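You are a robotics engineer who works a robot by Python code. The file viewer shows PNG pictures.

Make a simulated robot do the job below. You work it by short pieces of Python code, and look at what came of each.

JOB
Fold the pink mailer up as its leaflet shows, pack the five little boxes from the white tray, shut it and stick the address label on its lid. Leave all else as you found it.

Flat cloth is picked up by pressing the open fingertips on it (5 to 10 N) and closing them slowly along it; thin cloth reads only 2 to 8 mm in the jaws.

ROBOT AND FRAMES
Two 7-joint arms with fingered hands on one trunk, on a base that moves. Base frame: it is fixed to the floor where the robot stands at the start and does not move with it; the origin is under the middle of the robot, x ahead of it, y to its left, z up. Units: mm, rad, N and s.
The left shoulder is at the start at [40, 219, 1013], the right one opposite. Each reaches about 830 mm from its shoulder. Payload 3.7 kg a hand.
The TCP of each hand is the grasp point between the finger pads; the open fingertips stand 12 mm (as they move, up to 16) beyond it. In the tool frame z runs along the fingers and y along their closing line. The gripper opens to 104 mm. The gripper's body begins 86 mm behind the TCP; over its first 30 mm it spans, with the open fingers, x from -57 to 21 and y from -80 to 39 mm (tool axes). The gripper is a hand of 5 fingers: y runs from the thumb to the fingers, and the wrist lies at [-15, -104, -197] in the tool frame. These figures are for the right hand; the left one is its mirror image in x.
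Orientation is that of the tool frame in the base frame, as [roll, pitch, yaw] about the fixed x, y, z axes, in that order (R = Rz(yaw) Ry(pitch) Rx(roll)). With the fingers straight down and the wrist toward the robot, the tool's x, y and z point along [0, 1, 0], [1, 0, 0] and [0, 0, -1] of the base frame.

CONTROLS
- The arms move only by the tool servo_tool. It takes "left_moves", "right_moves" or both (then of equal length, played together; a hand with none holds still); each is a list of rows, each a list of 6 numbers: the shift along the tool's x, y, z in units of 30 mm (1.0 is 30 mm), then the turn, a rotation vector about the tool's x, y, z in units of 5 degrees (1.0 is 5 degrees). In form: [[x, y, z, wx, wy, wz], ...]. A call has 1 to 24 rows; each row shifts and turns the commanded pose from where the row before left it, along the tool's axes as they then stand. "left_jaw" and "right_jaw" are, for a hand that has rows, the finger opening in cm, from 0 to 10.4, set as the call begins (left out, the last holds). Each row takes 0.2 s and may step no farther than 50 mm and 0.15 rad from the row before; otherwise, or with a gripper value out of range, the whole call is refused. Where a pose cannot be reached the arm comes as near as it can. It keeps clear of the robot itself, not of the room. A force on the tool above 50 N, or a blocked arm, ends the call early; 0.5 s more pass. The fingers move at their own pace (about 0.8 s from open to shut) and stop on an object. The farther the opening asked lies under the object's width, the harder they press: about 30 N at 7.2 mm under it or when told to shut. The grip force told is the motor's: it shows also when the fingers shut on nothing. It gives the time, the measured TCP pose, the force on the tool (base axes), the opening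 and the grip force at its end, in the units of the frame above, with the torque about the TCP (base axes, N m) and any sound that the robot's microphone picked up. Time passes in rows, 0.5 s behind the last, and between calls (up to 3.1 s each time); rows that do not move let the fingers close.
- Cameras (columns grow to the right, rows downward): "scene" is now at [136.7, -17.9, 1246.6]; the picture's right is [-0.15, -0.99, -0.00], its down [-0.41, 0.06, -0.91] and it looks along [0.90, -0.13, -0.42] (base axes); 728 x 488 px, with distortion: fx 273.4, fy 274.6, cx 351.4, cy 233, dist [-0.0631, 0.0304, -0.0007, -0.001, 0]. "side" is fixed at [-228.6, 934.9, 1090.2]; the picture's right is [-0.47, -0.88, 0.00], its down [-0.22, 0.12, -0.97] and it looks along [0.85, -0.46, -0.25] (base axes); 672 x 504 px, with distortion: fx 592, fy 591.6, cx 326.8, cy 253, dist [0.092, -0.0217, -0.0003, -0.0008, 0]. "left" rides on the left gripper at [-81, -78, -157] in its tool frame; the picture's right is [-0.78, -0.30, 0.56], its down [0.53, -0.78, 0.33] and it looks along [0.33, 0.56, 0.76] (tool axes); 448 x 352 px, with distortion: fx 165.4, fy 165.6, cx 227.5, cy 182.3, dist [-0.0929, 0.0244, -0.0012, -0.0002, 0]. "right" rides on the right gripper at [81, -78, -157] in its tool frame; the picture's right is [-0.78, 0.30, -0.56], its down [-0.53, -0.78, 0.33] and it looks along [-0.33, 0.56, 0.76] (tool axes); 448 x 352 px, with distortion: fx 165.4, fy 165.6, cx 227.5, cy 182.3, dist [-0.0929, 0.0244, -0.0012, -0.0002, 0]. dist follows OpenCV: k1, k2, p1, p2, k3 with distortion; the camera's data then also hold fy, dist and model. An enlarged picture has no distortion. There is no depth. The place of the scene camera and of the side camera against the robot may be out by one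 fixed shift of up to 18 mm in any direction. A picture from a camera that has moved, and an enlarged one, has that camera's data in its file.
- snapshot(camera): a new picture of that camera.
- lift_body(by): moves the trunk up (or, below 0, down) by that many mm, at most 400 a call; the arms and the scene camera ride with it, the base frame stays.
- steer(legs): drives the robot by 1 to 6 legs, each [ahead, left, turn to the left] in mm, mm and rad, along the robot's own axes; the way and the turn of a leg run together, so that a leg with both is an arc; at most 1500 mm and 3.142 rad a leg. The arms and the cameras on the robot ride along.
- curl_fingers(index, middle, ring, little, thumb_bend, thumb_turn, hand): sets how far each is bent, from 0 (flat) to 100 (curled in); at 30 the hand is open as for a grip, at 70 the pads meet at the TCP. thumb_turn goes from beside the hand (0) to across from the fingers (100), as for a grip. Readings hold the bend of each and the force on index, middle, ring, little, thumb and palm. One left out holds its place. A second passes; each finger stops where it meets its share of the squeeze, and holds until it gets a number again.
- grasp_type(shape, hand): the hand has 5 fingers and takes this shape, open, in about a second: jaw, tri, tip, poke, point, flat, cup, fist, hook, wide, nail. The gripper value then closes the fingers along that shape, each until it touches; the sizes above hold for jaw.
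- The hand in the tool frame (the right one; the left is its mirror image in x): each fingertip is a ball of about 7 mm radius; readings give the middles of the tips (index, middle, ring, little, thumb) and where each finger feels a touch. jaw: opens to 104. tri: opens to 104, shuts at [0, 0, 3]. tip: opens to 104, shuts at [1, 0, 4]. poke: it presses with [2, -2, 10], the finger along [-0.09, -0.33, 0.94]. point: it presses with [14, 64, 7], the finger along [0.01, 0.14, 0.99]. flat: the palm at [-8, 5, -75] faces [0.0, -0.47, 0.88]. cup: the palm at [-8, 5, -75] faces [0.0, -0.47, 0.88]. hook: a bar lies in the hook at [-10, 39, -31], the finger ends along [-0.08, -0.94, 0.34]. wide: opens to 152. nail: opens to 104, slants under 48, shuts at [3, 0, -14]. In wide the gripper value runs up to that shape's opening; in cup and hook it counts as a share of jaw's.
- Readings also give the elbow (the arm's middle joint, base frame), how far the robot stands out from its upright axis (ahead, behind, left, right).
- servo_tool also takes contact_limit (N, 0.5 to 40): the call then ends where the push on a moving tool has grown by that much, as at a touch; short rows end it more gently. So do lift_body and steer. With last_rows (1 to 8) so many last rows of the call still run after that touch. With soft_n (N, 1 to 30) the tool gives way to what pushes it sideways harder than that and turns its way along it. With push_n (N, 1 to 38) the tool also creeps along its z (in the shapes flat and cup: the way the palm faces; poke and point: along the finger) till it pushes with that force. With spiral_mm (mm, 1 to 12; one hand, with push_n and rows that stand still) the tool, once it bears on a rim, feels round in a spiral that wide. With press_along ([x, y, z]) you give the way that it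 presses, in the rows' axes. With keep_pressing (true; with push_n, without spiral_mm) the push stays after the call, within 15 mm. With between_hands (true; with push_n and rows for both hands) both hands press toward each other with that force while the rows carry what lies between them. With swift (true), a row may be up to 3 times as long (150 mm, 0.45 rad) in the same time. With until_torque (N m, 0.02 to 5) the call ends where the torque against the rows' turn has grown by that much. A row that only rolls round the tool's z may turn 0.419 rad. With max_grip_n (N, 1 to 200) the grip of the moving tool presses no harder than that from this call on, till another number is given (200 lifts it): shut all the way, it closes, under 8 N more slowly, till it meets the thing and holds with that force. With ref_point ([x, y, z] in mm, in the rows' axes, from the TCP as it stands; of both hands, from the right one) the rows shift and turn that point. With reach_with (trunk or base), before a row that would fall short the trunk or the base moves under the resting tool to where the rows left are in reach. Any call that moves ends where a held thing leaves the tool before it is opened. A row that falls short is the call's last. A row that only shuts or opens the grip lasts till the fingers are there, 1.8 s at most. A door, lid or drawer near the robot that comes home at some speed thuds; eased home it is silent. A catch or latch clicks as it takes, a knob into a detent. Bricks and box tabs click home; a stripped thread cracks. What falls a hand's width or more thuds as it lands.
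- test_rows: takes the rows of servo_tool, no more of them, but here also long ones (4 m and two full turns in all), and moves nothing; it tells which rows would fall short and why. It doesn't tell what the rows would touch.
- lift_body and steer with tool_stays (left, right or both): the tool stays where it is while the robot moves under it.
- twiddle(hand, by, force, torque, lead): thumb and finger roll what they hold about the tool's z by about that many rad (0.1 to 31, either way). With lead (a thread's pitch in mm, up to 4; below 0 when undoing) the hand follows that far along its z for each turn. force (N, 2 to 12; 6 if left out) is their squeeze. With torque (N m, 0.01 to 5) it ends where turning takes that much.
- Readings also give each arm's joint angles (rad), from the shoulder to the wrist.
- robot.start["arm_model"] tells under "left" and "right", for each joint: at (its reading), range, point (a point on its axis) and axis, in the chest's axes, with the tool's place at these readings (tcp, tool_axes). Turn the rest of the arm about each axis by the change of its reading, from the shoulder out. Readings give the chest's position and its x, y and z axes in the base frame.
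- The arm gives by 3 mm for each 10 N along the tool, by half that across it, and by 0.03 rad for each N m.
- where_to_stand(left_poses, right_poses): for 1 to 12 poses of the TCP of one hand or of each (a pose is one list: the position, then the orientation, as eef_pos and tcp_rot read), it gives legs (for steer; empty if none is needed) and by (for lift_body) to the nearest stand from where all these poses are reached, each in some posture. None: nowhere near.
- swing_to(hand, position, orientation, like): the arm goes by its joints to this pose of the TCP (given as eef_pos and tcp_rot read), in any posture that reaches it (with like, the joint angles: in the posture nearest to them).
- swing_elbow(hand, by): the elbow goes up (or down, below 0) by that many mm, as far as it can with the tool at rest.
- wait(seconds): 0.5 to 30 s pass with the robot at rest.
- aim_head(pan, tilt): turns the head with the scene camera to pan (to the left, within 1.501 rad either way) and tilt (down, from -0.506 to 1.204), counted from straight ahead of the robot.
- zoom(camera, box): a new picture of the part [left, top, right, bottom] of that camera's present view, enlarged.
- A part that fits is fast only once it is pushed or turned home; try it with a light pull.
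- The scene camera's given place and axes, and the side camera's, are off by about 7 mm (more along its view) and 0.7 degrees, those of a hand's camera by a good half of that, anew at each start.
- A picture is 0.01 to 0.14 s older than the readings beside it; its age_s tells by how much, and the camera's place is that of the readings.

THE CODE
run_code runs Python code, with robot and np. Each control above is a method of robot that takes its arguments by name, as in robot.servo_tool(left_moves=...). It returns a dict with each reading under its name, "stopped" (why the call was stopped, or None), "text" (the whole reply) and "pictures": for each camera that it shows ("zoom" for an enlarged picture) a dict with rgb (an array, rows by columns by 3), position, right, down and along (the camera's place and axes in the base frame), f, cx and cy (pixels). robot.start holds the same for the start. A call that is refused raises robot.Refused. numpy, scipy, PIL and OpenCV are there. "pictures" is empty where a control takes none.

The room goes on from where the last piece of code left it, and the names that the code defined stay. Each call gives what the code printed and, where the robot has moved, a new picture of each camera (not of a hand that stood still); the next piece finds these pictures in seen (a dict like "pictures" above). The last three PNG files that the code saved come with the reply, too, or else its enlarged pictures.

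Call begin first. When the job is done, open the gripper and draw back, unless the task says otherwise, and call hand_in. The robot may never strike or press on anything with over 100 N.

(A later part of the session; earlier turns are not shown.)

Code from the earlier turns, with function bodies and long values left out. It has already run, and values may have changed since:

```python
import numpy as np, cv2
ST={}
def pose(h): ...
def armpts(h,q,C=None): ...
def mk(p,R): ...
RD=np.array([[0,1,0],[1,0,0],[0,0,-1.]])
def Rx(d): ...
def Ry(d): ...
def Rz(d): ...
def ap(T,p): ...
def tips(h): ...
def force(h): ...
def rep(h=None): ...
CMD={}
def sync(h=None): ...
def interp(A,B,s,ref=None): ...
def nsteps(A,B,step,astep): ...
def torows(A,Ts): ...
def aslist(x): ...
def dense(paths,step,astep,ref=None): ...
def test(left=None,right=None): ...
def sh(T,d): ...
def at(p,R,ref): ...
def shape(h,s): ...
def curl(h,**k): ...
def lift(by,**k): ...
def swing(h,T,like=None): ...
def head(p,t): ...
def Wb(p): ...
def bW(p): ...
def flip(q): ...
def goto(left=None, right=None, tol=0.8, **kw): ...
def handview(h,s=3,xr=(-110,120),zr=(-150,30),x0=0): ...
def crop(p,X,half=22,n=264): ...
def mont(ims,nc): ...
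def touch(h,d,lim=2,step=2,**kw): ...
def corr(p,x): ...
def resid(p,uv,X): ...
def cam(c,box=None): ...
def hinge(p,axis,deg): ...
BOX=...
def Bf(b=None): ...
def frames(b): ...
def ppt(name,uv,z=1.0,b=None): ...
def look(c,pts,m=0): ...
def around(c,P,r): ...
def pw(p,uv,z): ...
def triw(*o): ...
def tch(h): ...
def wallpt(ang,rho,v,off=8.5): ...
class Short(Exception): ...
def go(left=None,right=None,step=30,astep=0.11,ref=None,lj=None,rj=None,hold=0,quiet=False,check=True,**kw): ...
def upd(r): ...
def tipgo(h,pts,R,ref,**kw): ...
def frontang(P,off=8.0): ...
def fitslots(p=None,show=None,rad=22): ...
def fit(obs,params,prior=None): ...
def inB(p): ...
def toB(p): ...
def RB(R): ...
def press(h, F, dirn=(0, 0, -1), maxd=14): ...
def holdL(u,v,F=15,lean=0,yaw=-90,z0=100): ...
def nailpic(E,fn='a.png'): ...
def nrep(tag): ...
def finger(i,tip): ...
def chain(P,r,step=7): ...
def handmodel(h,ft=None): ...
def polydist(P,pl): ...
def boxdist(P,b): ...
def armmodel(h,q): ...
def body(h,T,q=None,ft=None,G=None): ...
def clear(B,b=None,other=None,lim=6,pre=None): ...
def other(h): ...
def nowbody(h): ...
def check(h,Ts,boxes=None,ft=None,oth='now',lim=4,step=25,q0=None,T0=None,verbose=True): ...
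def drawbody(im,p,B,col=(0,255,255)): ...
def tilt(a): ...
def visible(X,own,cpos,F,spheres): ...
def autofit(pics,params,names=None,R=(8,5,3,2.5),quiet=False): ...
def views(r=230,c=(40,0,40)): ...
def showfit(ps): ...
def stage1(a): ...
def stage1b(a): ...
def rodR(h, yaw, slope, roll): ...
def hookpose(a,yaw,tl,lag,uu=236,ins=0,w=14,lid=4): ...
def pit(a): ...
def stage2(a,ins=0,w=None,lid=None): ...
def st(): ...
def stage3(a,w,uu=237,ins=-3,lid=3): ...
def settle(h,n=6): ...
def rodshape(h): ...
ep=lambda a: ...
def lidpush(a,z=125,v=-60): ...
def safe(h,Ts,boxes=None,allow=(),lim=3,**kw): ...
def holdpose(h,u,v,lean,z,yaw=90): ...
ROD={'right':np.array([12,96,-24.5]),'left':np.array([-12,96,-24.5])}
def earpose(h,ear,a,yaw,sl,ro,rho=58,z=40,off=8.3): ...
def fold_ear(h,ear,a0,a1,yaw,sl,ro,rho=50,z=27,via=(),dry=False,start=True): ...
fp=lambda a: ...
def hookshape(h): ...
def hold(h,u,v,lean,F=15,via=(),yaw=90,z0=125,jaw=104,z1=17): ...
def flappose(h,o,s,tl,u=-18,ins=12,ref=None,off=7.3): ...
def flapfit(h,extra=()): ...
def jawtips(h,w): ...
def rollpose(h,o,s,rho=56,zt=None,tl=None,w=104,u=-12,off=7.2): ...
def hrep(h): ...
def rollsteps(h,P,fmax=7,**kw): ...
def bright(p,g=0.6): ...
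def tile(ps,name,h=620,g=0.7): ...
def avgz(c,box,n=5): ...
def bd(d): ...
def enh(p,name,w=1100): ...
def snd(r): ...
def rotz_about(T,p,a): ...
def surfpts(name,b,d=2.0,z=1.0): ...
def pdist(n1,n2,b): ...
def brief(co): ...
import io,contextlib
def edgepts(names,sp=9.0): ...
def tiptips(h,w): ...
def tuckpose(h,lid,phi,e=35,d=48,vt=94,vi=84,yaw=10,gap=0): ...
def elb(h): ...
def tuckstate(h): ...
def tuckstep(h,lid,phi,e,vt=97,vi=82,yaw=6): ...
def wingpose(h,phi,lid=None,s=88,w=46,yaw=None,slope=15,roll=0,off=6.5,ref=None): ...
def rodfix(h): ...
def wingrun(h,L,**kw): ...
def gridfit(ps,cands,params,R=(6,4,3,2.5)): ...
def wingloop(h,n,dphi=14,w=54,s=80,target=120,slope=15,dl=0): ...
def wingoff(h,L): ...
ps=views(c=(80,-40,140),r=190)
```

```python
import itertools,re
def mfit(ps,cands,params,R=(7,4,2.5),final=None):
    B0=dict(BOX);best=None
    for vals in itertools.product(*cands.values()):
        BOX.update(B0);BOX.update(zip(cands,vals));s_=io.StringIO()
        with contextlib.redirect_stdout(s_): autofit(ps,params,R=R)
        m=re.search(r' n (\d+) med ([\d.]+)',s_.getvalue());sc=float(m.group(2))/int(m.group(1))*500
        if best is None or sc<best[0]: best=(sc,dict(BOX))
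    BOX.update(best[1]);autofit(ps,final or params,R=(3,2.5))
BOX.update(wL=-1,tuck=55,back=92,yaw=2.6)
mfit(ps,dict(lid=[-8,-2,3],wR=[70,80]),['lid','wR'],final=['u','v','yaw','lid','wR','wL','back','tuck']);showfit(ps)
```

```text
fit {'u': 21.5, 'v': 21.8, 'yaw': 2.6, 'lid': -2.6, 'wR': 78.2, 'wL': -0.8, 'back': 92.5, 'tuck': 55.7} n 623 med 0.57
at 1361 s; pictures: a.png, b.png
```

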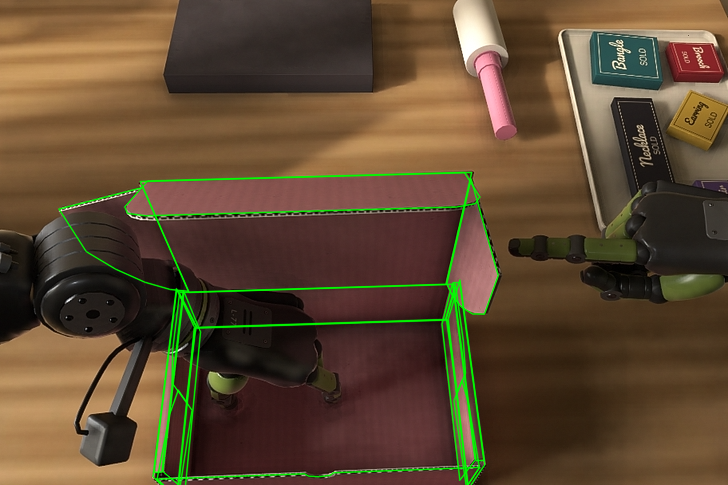

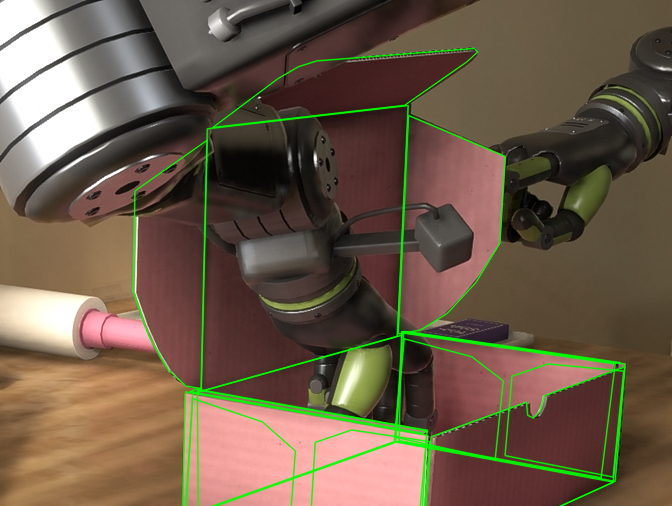

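```python
l0=BOX['lid']
for p_,dl in [(72,0),(85,0),(97,2),(108,4)]:
    Tn,b=wingpose('right',p_,lid=l0-dl,s=86,w=50,ref=ST['right_fingertips'][0]);go(right=Tn,step=4,astep=0.04,quiet=True);print(p_,ST['right_finger forces'][0],end='; ')
BOX.update(wR=107,lid=l0-3)
ps=views(c=(80,-40,140),r=190);mfit(ps,dict(lid=[l0-8,l0-3],wR=[102,110]),['lid','wR'],final=['lid','wR','back'])
ps=wingloop('right',3,dphi=9,dl=4,w=52,s=86,target=122);showfit(ps)
```

```text
72 0.0; 85 0.4; 97 0.8; 108 1.3; fit {'lid': -6.6, 'wR': 107.2, 'back': 92.0} n 596 med 0.57
{'u': 21.4, 'v': 21.8, 'yaw': 2.6, 'back': 91.8, 'lid': -7.5, 'wR': 119.5, 'tuck': 55.8} [89. 49. -8.] None 1.6 [-0.7 -1.4  0.4] 239.0 []
{'u': 21.5, 'v': 21.8, 'yaw': 2.5, 'back': 91.6, 'lid': -10.1, 'wR': 126.2, 'tuck': 57.8} [88. 52. -5.] None 1.7 [-0.9 -0.4  1.6] 232.0 []
at 1369 s; pictures: scene, right, side, a.png, b.png
```

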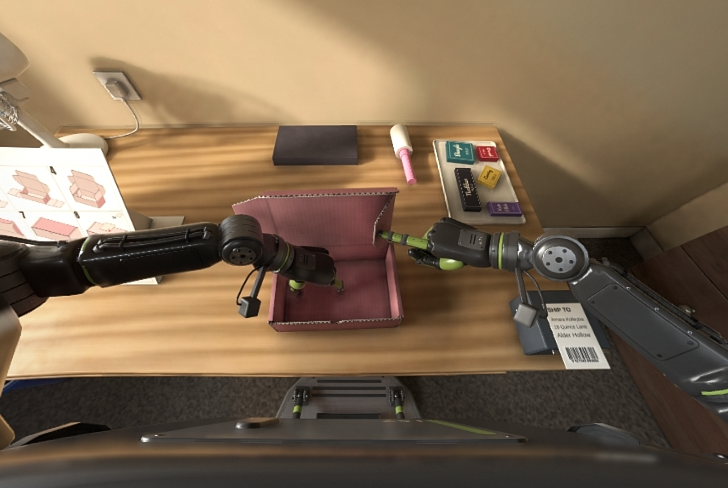

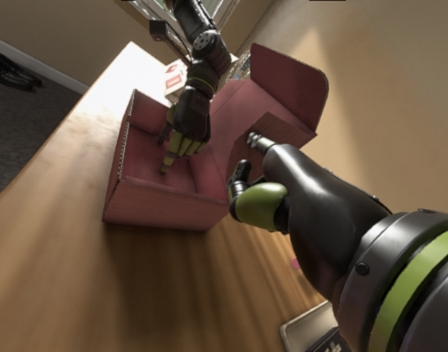

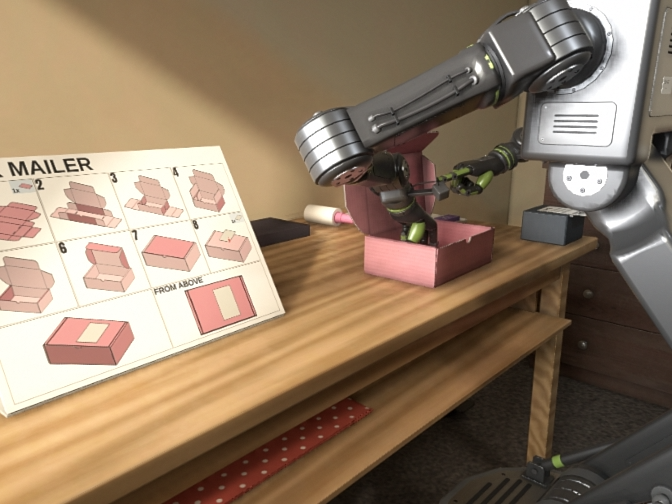

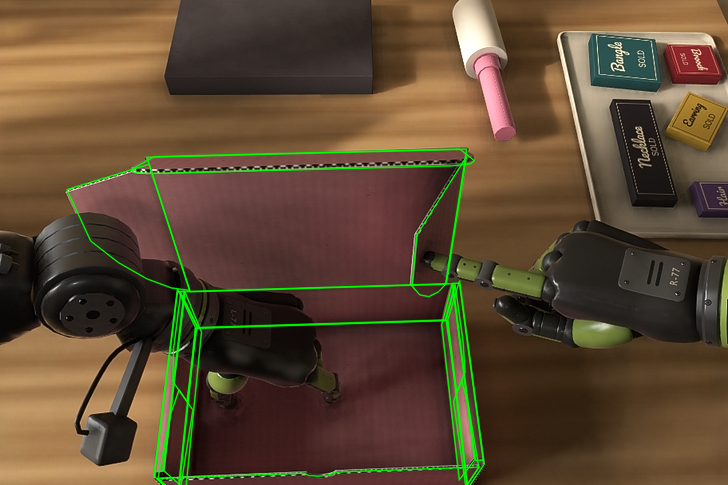

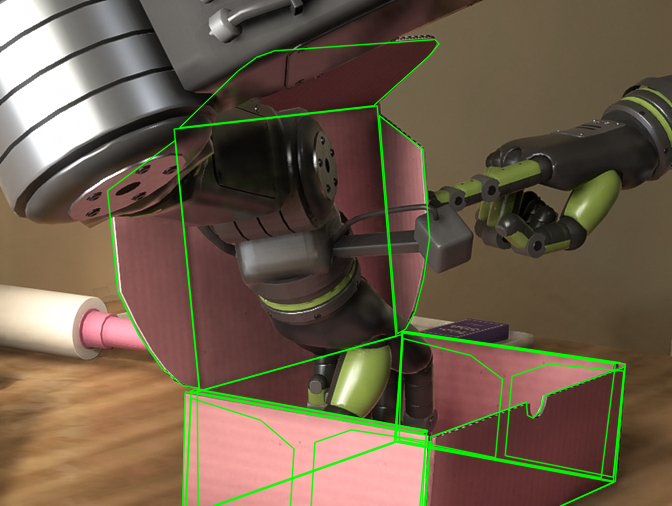

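```python
wingoff('right',[(112,0),(100,0),(88,0),(76,0)])
l0=BOX['lid'];BOX.update(tuck=55)
ps=views(c=(80,-40,140),r=190);mfit(ps,dict(lid=[l0-2,l0+3],wR=[84,92]),['lid','wR'],final=['u','v','yaw','lid','wR','wL','back','tuck']);showfit(ps)
```

```text
112 1.5; 100 0.5; 88 0.6; 76 0.1; fit {'u': 21.7, 'v': 21.9, 'yaw': 2.6, 'lid': -4.0, 'wR': 90.9, 'wL': -0.4, 'back': 91.9, 'tuck': 55.5} n 608 med 0.59
at 1376 s; pictures: scene, right, side, a.png, b.png
```

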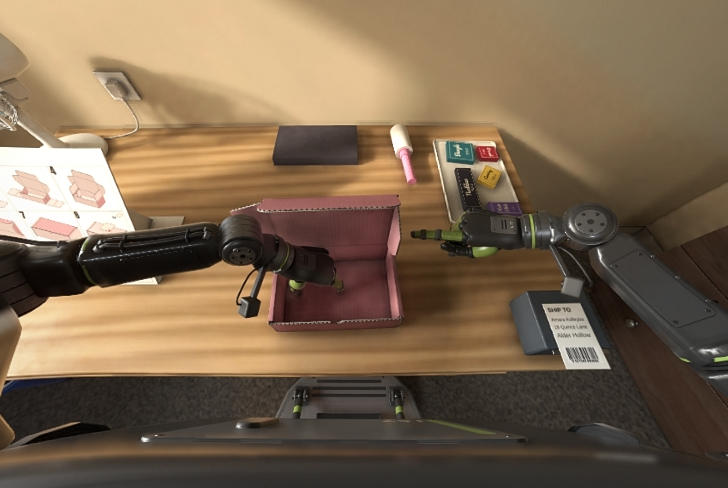

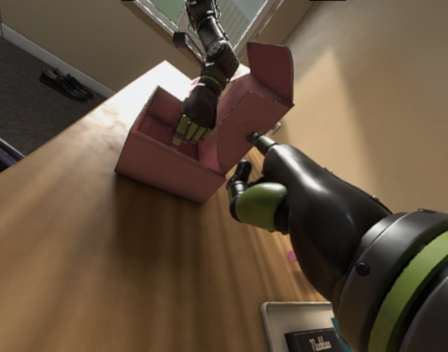

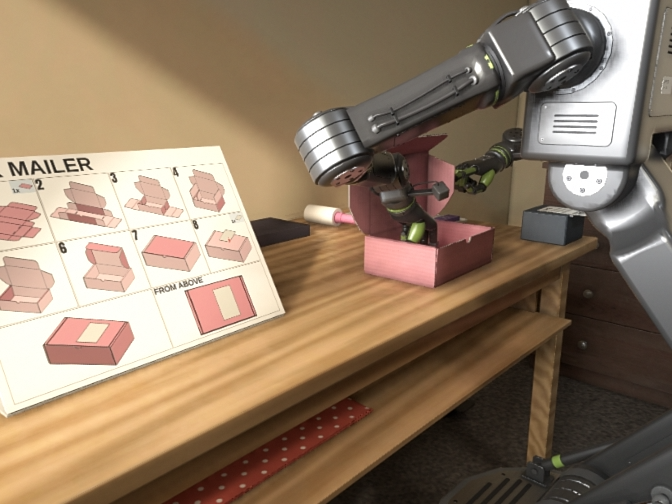

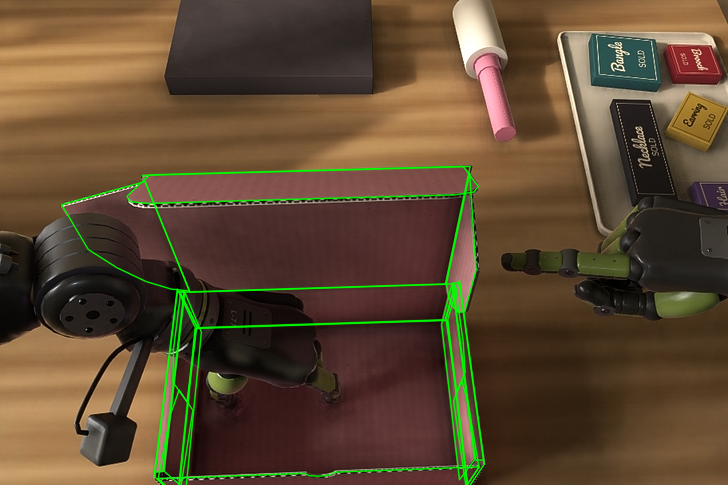

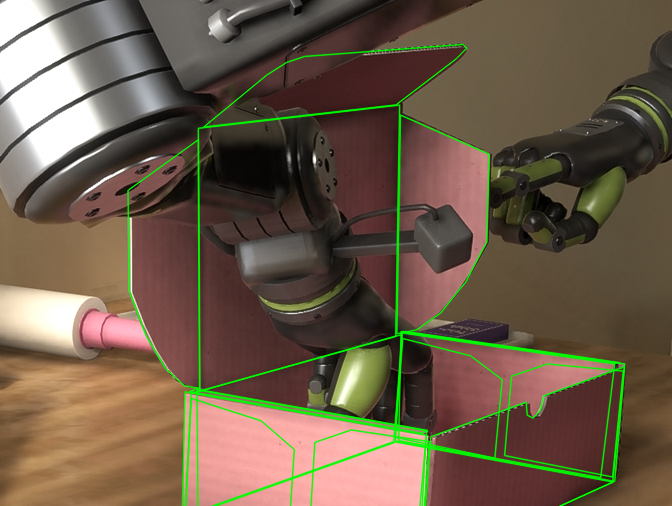

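```python
def lidpush(h,lid,s,v,yaw,slope,roll=0,off=9):
    b=dict(BOX,lid=lid);return at(ppt('lid',(154.3+s,v),off,b),rodR(h,yaw,slope,roll),ROD[h]),b
for s,v,yaw,slope,roll in [(125,-35,20,0,0),(125,-40,15,-5,30),(125,-45,10,0,60),(120,-30,30,0,0)]:
    print(s,v,yaw,slope,roll)
    qq=np.array(ST['right_joint angles']);Tp=pose('right')
    T0,b=lidpush('right',BOX['lid'],s,v,yaw,slope,roll,off=25)
    T1,b=lidpush('right',BOX['lid'],s,v-15,yaw+15,slope,roll,off=95)
    L=[(sh(pose('right'),bd([-70,-10,20])),b),(T1,b),(T0,b)]+[lidpush('right',l_,s,v,yaw,slope+max(0,-l_)*0.5,roll) for l_ in(-10,-25,-40,-52)]
    for Tn,b in L:
        qq,res=check('right',[Tn],[b],lim=3,q0=qq,T0=Tp,verbose=False);Tp=Tn
        Bd=body('right',Tn,qq);c=clear(Bd,b,nowbody('left'),lim=30)
        print(round(b['lid']),np.round(qq,2),{'/'.join(k):v for k,v in c.items() if v<12 or k[1] in('disp','tray','table')},res[0] if res[0] else '')
```

```text
125 -35 20 0 0
-4 [-0.39  1.18  0.06  2.14  2.09 -0.9  -1.28] {} 
-4 [-0.69  0.53 -0.32  2.48  0.38 -0.28 -0.21] {} 
-4 [-0.57  0.1  -0.44  2.45 -0.13 -0.53 -0.04] {'ring/wR': 10.7, 'little/wR': 4.4} 
-10 [-0.43  0.06 -0.43  2.45 -0.09 -0.77 -0.04] {'index/lid': -1.7, 'ring/wR': 4.1, 'little/wR': -8.5, 'palm/wR': 3.8} {('index', 'lid'): -1.7, ('little', 'wR'): -8.5}
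-25 [-0.24  0.01 -0.41  2.43 -0.06 -1.07 -0.05] {'index/lid': -1.8, 'ring/wR': 0.8, 'little/wR': -8.2, 'palm/wR': 3.5} {('index', 'lid'): -1.8, ('ring', 'wR'): 0.8, ('little', 'wR'): -8.2}
-40 [-0.08 -0.04 -0.38  2.36 -0.03 -1.29 -0.06] {'index/lid': -1.8, 'ring/wR': -1.8, 'little/wR': -7.5, 'palm/wR': 2.5} {('index', 'lid'): -1.8, ('ring', 'wR'): -1.8, ('little', 'wR'): -7.5, ('palm', 'wR'): 2.5}
-52 [ 0.02 -0.07 -0.36  2.28 -0.01 -1.43 -0.06] {'index/lid': -1.8, 'middle/wR': 11.3, 'ring/wR': -2.8, 'little/wR': -7.3, 'palm/wR': 1.2} {('index', 'lid'): -1.8, ('ring', 'wR'): -2.8, ('little', 'wR'): -7.3, ('palm', 'wR'): 1.2}
125 -40 15 -5 30
-4 [-0.39  1.18  0.06  2.14  2.09 -0.9  -1.28] {} 
-4 [-0.39  0.86 -0.83  2.44  1.9   0.43 -1.16] {} 
-4 [-0.21  0.53 -0.93  2.32  2.1   0.7  -1.48] {} 
-10 [-0.09  0.53 -0.93  2.35  2.39  0.81 -1.64] {'index/lid': -1.5, 'little/wR': 8.3, 'palm/wR': 8.3} {('index', 'lid'): -1.5}
-25 [ 0.07  0.52 -0.93  2.36  2.69  0.98 -1.78] {'index/lid': -1.7, 'ring/wR': 10.3, 'little/wR': 2.5, 'palm/wR': 2.0} {('index', 'lid'): -1.7, ('little', 'wR'): 2.5, ('palm', 'wR'): 2.0}
-40 [ 0.65  0.67 -1.42  2.32  2.83  1.22 -1.33] {'index/lid': -1.9, 'ring/wR': 8.4, 'little/wR': -2.5, 'palm/wR': -3.3} {('index', 'lid'): -1.9, ('little', 'wR'): -2.5, ('palm', 'wR'): -3.3}
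-52 [ 0.2   0.54 -0.95  2.27  2.83  1.18 -1.75] {'index/lid': -2.0, 'ring/wR': 8.1, 'little/wR': -4.6, 'palm/wR': -5.5, 'elbow/disp': 11.4} {('index', 'lid'): -2.0, ('little', 'wR'): -4.6, ('palm', 'wR'): -5.5, ('elbow', 'disp'): 11.4}
125 -45 10 0 60
-4 [-0.39  1.18  0.06  2.14  2.09 -0.9  -1.28] {} 
-4 [-0.43  0.79 -0.89  2.48  1.98  0.47 -0.82] {} 
-4 [-0.25  0.43 -0.96  2.33  2.11  0.73 -1.08] {} 
-10 [-0.12  0.41 -0.95  2.36  2.38  0.86 -1.23] {'index/lid': -1.2} {('index', 'lid'): -1.2}
-25 [ 0.03  0.38 -0.93  2.37  2.67  1.04 -1.35] {'index/lid': -1.4} {('index', 'lid'): -1.4}
-40 [ 0.26  0.42 -1.02  2.32  2.83  1.23 -1.23] {'index/lid': -1.6, 'upper/disp': 9.9, 'elbow/disp': -6.1} {('index', 'lid'): -1.6, ('upper', 'disp'): 9.9, ('elbow', 'disp'): -6.1}
-52 [-0.08 -0.02 -0.62  2.27  2.83  1.27 -1.84] {'index/lid': -1.8} {('index', 'lid'): -1.8}
120 -30 30 0 0
-4 [-0.39  1.18  0.06  2.14  2.09 -0.9  -1.28] {} 
-4 [-0.58  0.64 -0.25  2.48  0.85 -0.39 -0.51] {} 
-4 [-0.52  0.12 -0.29  2.42  0.43 -0.6  -0.46] {'ring/wR': 2.0, 'little/wR': -6.8, 'palm/wR': 5.0} {('ring', 'wR'): 2.0, ('little', 'wR'): -6.8}
-10 [-0.39  0.05 -0.26  2.42  0.38 -0.84 -0.41] {'index/lid': -1.8, 'middle/wR': 7.7, 'ring/wR': -6.7, 'little/wR': -5.3, 'palm/wR': -10.9} {('index', 'lid'): -1.8, ('ring', 'wR'): -6.7, ('little', 'wR'): -5.3, ('palm', 'wR'): -10.9}
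-25 [-0.21 -0.02 -0.24  2.39  0.31 -1.12 -0.35] {'index/lid': -1.9, 'middle/wR': 3.4, 'ring/wR': -8.9, 'little/wR': -3.5, 'palm/wR': -10.2} {('index', 'lid'): -1.9, ('ring', 'wR'): -8.9, ('little', 'wR'): -3.5, ('palm', 'wR'): -10.2}
-40 [-0.05 -0.05 -0.23  2.32  0.26 -1.33 -0.3 ] {'index/lid': -2.0, 'middle/wR': 1.4, 'ring/wR': -7.9, 'little/wR': -2.3, 'palm/wR': -8.7} {('index', 'lid'): -2.0, ('middle', 'wR'): 1.4, ('ring', 'wR'): -7.9, ('little', 'wR'): -2.3, ('palm', 'wR'): -8.7}
-52 [ 0.05 -0.06 -0.23  2.24  0.22 -1.45 -0.28] {'index/lid': -2.0, 'middle/wR': 0.9, 'ring/wR': -8.5, 'little/wR': -2.0, 'palm/wR': -6.8} {('index', 'lid'): -2.0, ('middle', 'wR'): 0.9, ('ring', 'wR'): -8.5, ('little', 'wR'): -2.0, ('palm', 'wR'): -6.8}
at 1376 s; pictures: none, as the robot has not moved
```

```python
def edgepush(h,lid,s=105,v=90,gap=0,yaw=85,slope=10):
    sg=1 if h=='left' else -1;b=dict(BOX,lid=lid)
    return at(ppt('lid',(154.3+s,sg*v),1+65.5+8.5+gap,b),rodR(h,-sg*yaw,slope,0),ROD[h]),b
l0=BOX['lid']
Ta,b=edgepush('right',l0,v=145,gap=18);Tb,b=edgepush('right',l0,gap=16)
L=[(Ta,b),(Tb,b)]+[edgepush('right',l_) for l_ in(-10,-20,-30,-40,-50)]
qq=np.array(ST['right_joint angles']);Tp=pose('right')
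for Tn,b in L:
    qq,res=check('right',[Tn],[b],lim=3,q0=qq,T0=Tp,verbose=False);Tp=Tn
    Bd=body('right',Tn,qq);c=clear(Bd,b,nowbody('left'),lim=30)
    print(round(b['lid']),np.round(qq,2),{'/'.join(k):v for k,v in c.items() if v<15 or k[1] in('disp','tray','table')})
safe('right',[Ta,Tb])
goto(right=[Ta,Tb],step=10)
for Tn,b in L[2:]:
    r=go(right=Tn,step=5,astep=0.04,quiet=True);BOX.update(b);print(b['lid'],r['stopped'],ST['right_finger forces'],force('right').round(1),elb('right'))
    if r['stopped'] or max(ST['right_finger forces'])>6: break
ps=views(c=(110,-20,130),r=200);mfit(ps,dict(lid=[-44,-38,-32],back=[85]),['lid','back'],final=['lid','wR','back','tuck']);showfit(ps)
```

```text
-4 [-0.01  1.01 -0.21  1.94  2.11 -1.16 -1.36] {}
-4 [ 0.09  0.93 -0.34  2.02  1.96 -1.06 -1.22] {'index/wR': 14.9}
-10 [ 0.21  0.89 -0.38  1.94  1.95 -1.11 -1.19] {'index/wR': 0.8}
-20 [ 0.29  0.85 -0.41  1.88  1.95 -1.15 -1.17] {'index/wR': 2.9}
-30 [ 0.37  0.81 -0.43  1.81  1.94 -1.18 -1.16] {'index/wR': 4.9}
-40 [ 0.44  0.77 -0.46  1.72  1.93 -1.22 -1.18] {'index/wR': 6.8}
-50 [ 0.51  0.72 -0.48  1.62  1.92 -1.25 -1.2 ] {'index/wR': 8.5}
-10 None [0.8, 0.1, 0.1, 0.1, 0.0, 0.1] [-1.4  0.1 -0.3] [-194. -460.  210.]
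-20 None [1.1, 0.0, 0.1, 0.0, 0.0, 0.0] [-0.6 -1.5  0.7] [-181. -456.  204.]
-30 None [0.8, 0.0, 0.0, 0.1, 0.0, 0.1] [-1.4  0.1  0.7] [-157. -447.  207.]
-40 None [2.4, 0.0, 0.0, 0.1, 0.0, 0.0] [-1.  -0.4  2.3] [-142. -434.  202.]
-50 None [2.4, 0.0, 0.0, 0.0, 0.0, 0.0] [-2.  -0.6  0.9] [-125. -421.  204.]
fit {'lid': -35.5, 'wR': 89.8, 'back': 85.8, 'tuck': 54.6} n 612 med 0.6
at 1387 s; pictures: scene, right, side, a.png, b.png
```

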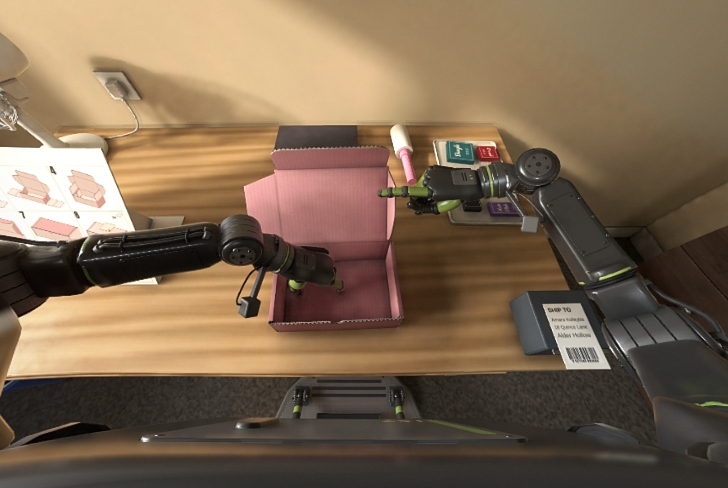

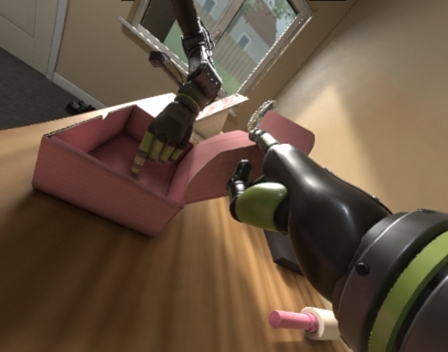

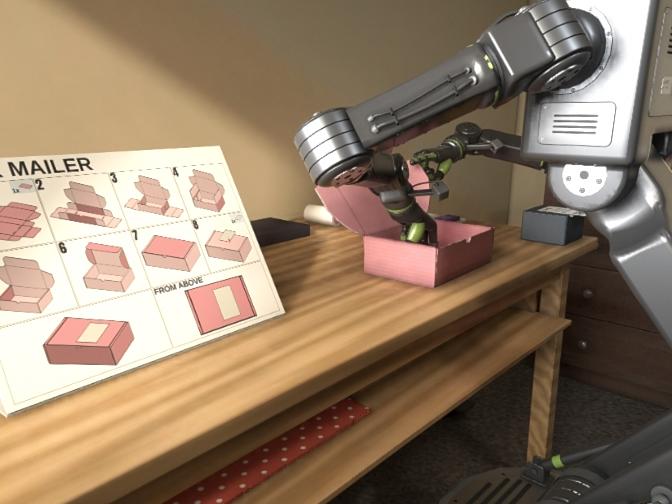

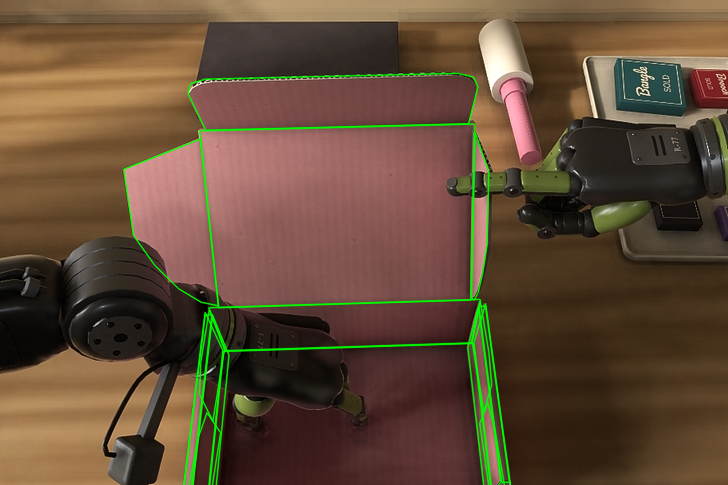

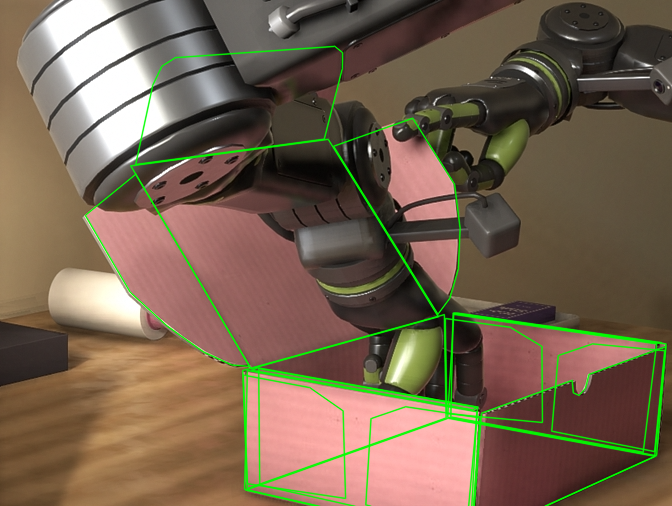

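```python
for l_ in (-44,-52):
    Tn,b=edgepush('right',l_,gap=-4,s=100);r=go(right=Tn,step=5,astep=0.04,quiet=True);print(ST['right_finger forces'])
for l_ in (-40,-28,-18):
    Tn,b=edgepush('right',l_,gap=2,s=100);r=go(right=Tn,step=6,astep=0.04,quiet=True);print(ST['right_finger forces'])
sync('right');goto(right=[sh(CMD['right'],bd([-10,-60,10])),sh(CMD['right'],bd([-20,-170,50]))],step=15)
ps=views(c=(110,-20,130),r=200);mfit(ps,dict(lid=[-38,-32,-26]),['lid','back'],final=['u','v','yaw','lid','wR','back','tuck']);showfit(ps)
Ts=[holdpose('left',0,42,0,30),holdpose('left',0,42,0,125)]
q,res=check('left',Ts,lim=10)
```

```text
[2.8, 0.1, 0.0, 0.1, 0.1, 0.0]
[3.2, 0.1, 0.0, 0.0, 0.0, 0.0]
[0.5, 0.0, 0.0, 0.1, 0.0, 0.0]
[0.0, 0.1, 0.1, 0.0, 0.0, 0.0]
[0.0, 0.0, 0.1, 0.1, 0.0, 0.0]
fit {'u': 20.7, 'v': 22.1, 'yaw': 2.8, 'lid': -25.6, 'wR': 83.8, 'back': 85.1, 'tuck': 54.1} n 612 med 0.53
0 q [ 0.99  0.84 -1.54  2.07  1.25 -0.79 -0.36] margin 0.44  {'thumb/eFL': 7.8, 'thumb/iL': 5.9}
1 q [ 1.16  0.88 -1.43  2.22  1.41 -0.95 -0.25] margin 0.29  {'thumb/sL': 7.6, 'thumb/iL': 5.9}
at 1398 s; pictures: scene, right, side, a.png, b.png
```

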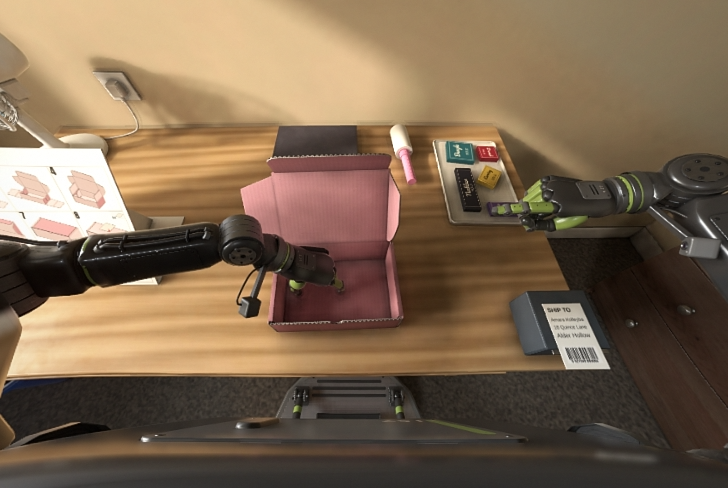

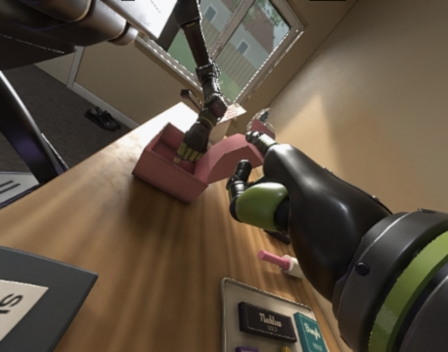

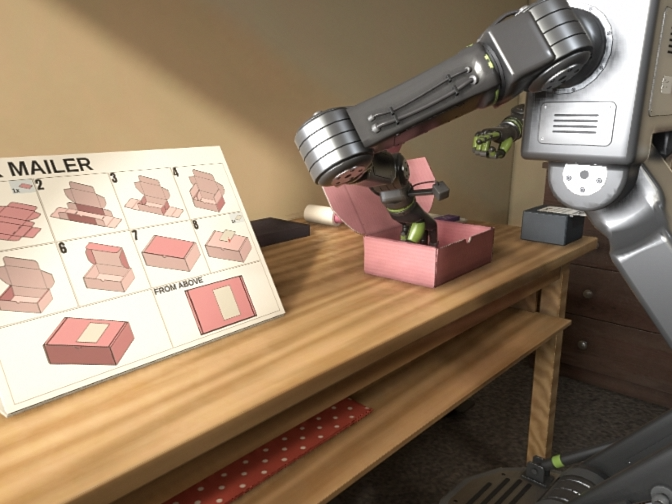

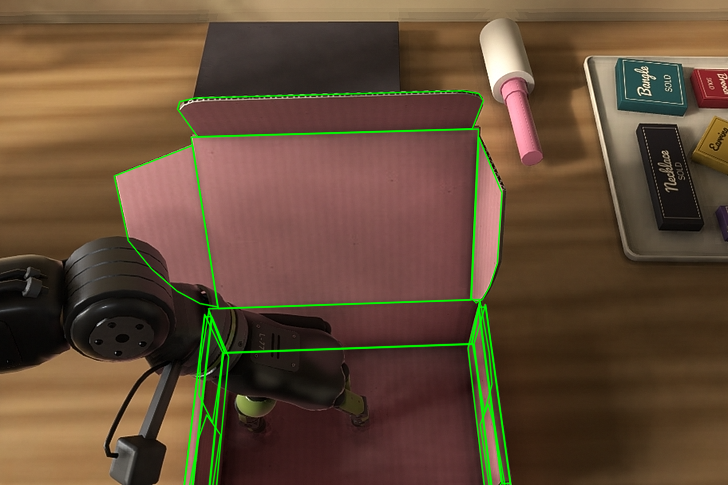

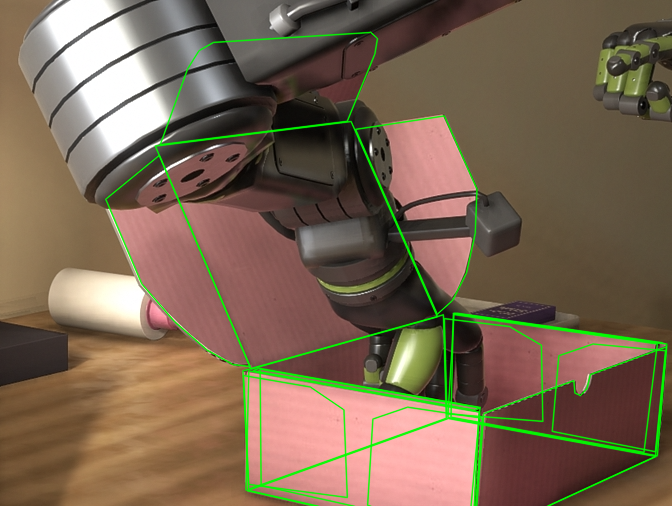

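```python
r=go(left=sh(CMD['left'],[0,0,20]),step=10,quiet=True);sync('left')
goto(left=holdpose('left',0,40,0,125),step=15)
RL=RB(Rz(-90)@Ry(-5)@RD);TG=mk(inB([-8,119.5,48]),RL)
Tn=sh(TG,[0,0,80]);safe('left',[Tn]);goto(left=Tn)
shape('left','jaw');sync('left');go(left=CMD['left'],lj=44,hold=4,quiet=True);settle('left');print(ST['left_fingertips'],ST['left_bend'])
```

```text
[[-5.6, 29.5, 3.6], [10.7, 29.2, 3.6], [26.9, 30.7, 0.4], [41.9, 30.3, -12.0], [0.9, -29.7, 2.4]] [53.0, 53.0, 53.0, 53.0, 53.0, 100.0]
at 1408 s; pictures: scene, left, side
```

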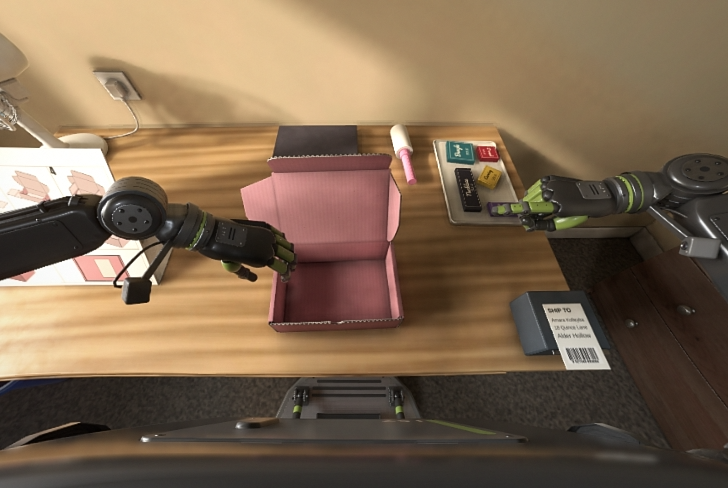

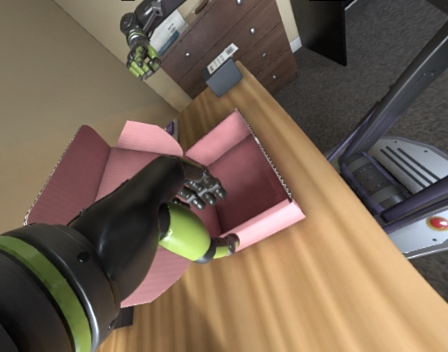

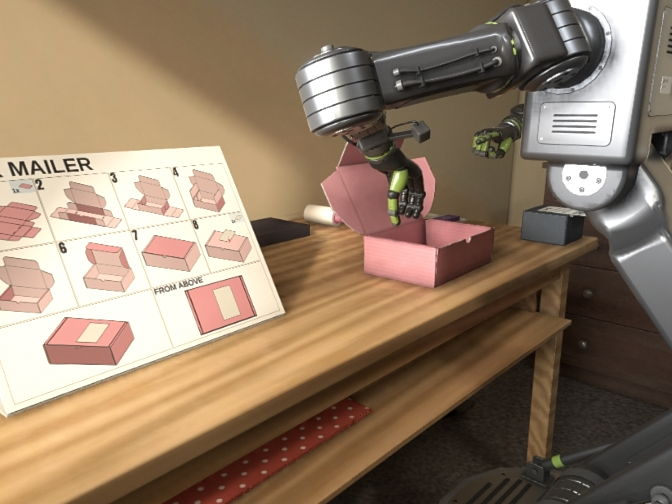

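```python
safe('left',[TG]);goto(left=TG,step=10)
r=go(left=CMD['left'],lj=0,hold=6,max_grip_n=10,quiet=True);hrep('left')
sync('left');Tn=sh(rotz_about(CMD['left'],inB([0,0,0]),-2.8),[0,-97,0.5])
r=go(left=Tn,step=5,astep=0.02);hrep('left')
r=go(left=CMD['left'],lj=44,hold=4,quiet=True);sync('left')
goto(left=[sh(CMD['left'],[0,0,80]),sh(CMD['left'],[0,110,130])],step=15)
BOX.update(v=BOX['v']-97,yaw=0)
ps=views(c=(60,0,110),r=220);mfit(ps,dict(yaw=[-3,0,3]),['u','v','yaw'],R=(12,8,5,3),final=['u','v','yaw','lid','wR','wL','back','front','tuck']);showfit(ps)
```

```text
tips [[-13.2, 113.1, 46.3], [3.9, 113.2, 46.7], [-8.6, 133.5, 45.2]] ff [5.8, 1.6, 0.8, 0.7, 9.0, 0.1] w 4.8 F [ 0.3  1.2 -0.3]
   tips [[-13.1, 16.5, 46.2], [3.6, 15.8, 45.8], [-6.7, 36.4, 44.9]] ff [6.7, 1.5, 0.9, 0.2, 9.6, 0.1] w 4.5 F [-1.2  0.1 -0.4]
fit {'u': 34.0, 'v': -69.4, 'yaw': 6.4, 'lid': -24.2, 'wR': 83.5, 'wL': -2.3, 'back': 85.4, 'front': 88.6, 'tuck': 54.1} n 900 med 0.55
at 1425 s; pictures: scene, left, side, a.png, b.png
```

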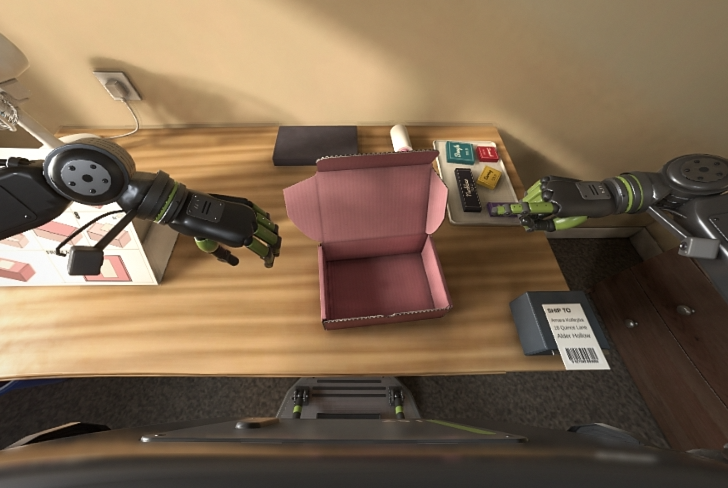

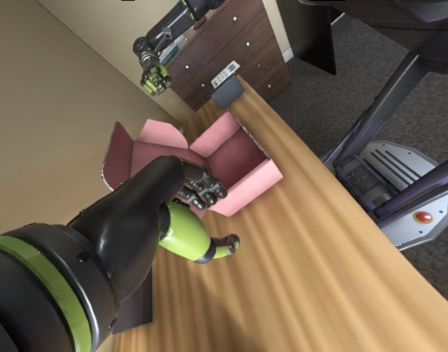

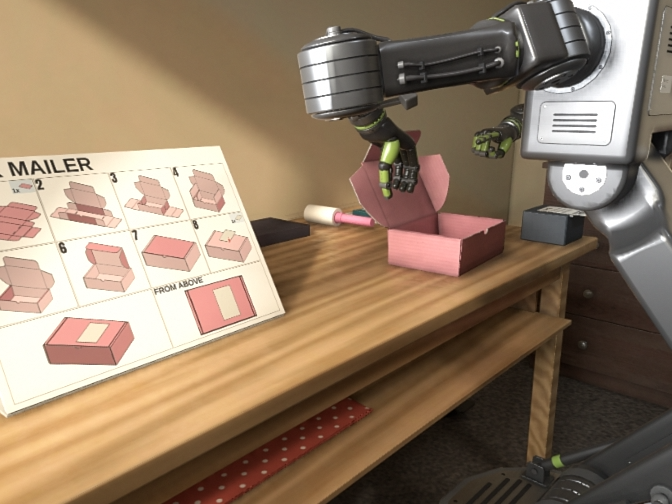

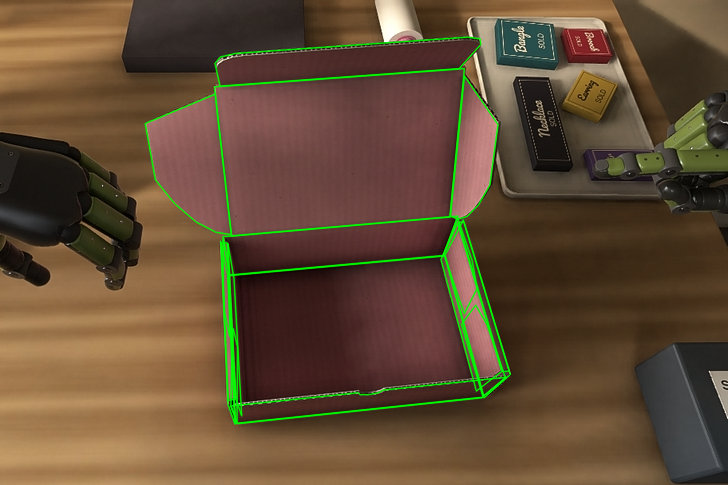

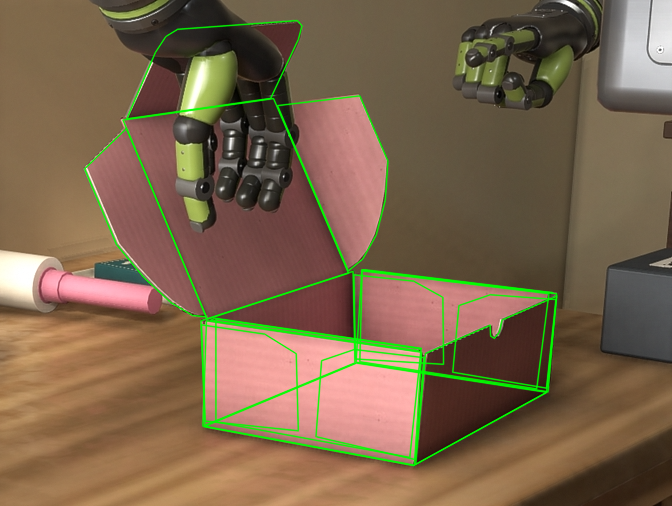

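```python
r=robot.steer(legs=[[0,-60,0]],tool_stays='both');upd(r);sync('left');sync('right');print(r['stopped'],bW(np.array(ST['chest position'])).round(0))
shape('right','tip');sync('right');go(right=CMD['right'],rj=76,hold=5,quiet=True);settle('right');print(ST['right_fingertips'])
rodshape('left');rodfix('left')
for hu,hv,hy in [(0,-42,90),(-12,-40,70),(-15,-38,55)]:
    HR=holdpose('right',hu,hv,0,11,hy)
    qr,res=check('right',[holdpose('right',hu-20,hv-40,0,160,hy),holdpose('right',hu,hv,0,125,hy),holdpose('right',hu,hv,0,22,hy),HR],lim=8)
    RBd=body('right',HR,qr)
    for l_,bk in[(-25,85),(-15,92),(-5,93)]:
        print('  ',l_,{'/'.join(k):v for k,v in clear(RBd,dict(BOX,lid=l_,back=bk),lim=15).items() if k[1] in('lid','wR','tuck')})
```

```text
None [-299.  -63.  409.]
[[-0.2, 45.0, 3.3], [-9.4, -4.0, -47.1], [-25.6, -7.4, -55.3], [-36.0, -8.0, -62.4], [-0.1, -46.3, 2.8]]
left [[-9.9, 76.8, -5.7], [10.0, -7.2, -58.4], [25.5, -9.6, -62.5], [36.2, -9.0, -66.8], [-12.4, 33.1, -24.8]]
left [[-12.1, 98.2, -27.3], [10.0, -7.2, -58.4], [25.5, -9.6, -62.5], [36.2, -9.0, -66.8], [-12.4, 33.1, -24.8]] [0.0, 100.0, 100.0, 100.0, 100.0, 93.0]
0 q [ 0.74  0.75 -0.76  2.19  1.5  -1.46 -0.51] margin 0.32  {}
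1 q [ 0.73  0.61 -0.86  2.08  1.36 -1.42 -0.52] margin 0.35  {}
2 q [ 0.56  0.61 -0.95  1.93  1.23 -1.24 -0.72] margin 0.45  {'thumb/iR': 6.6}
3 q [ 0.55  0.6  -0.96  1.9   1.22 -1.22 -0.75] margin 0.61  {'index/base': 1.5, 'thumb/base': 1.7, 'thumb/iR': 6.4, 'index/table': 3.5, 'thumb/table': 3.7}
   -25 {}
   -15 {'wrist/wR': -16.7, 'fore/wR': -10.5}
   -5 {'wrist/wR': -33.3, 'fore/wR': -19.5}
0 q [ 0.67  0.82 -0.75  2.37  1.27 -1.37 -0.1 ] margin 0.14  {}
1 q [ 0.66  0.66 -0.87  2.26  1.1  -1.36 -0.1 ] margin 0.17  {}
2 q [ 0.47  0.67 -0.97  2.09  0.94 -1.12 -0.27] margin 0.27  {}
3 q [ 0.46  0.67 -0.98  2.07  0.93 -1.1  -0.29] margin 0.44  {'index/base': 1.5, 'thumb/base': 1.7, 'index/table': 3.5, 'thumb/table': 3.7}
   -25 {}
   -15 {}
   -5 {'wrist/wR': 2.3, 'fore/wR': 7.3}
0 q [ 0.64  0.81 -0.76  2.48  1.05 -1.41  0.23] margin 0.04  {}
1 q [ 0.62  0.65 -0.89  2.36  0.87 -1.4   0.22] margin 0.07  {}
2 q [ 0.42  0.68 -0.99  2.18  0.68 -1.13  0.09] margin 0.18  {}
3 q [ 0.41  0.68 -1.    2.16  0.67 -1.1   0.07] margin 0.36  {'index/base': 1.5, 'thumb/base': 1.7, 'index/table': 3.5, 'thumb/table': 3.7}
   -25 {}
   -15 {}
   -5 {}
at 1445 s; pictures: scene, right, left, side
```

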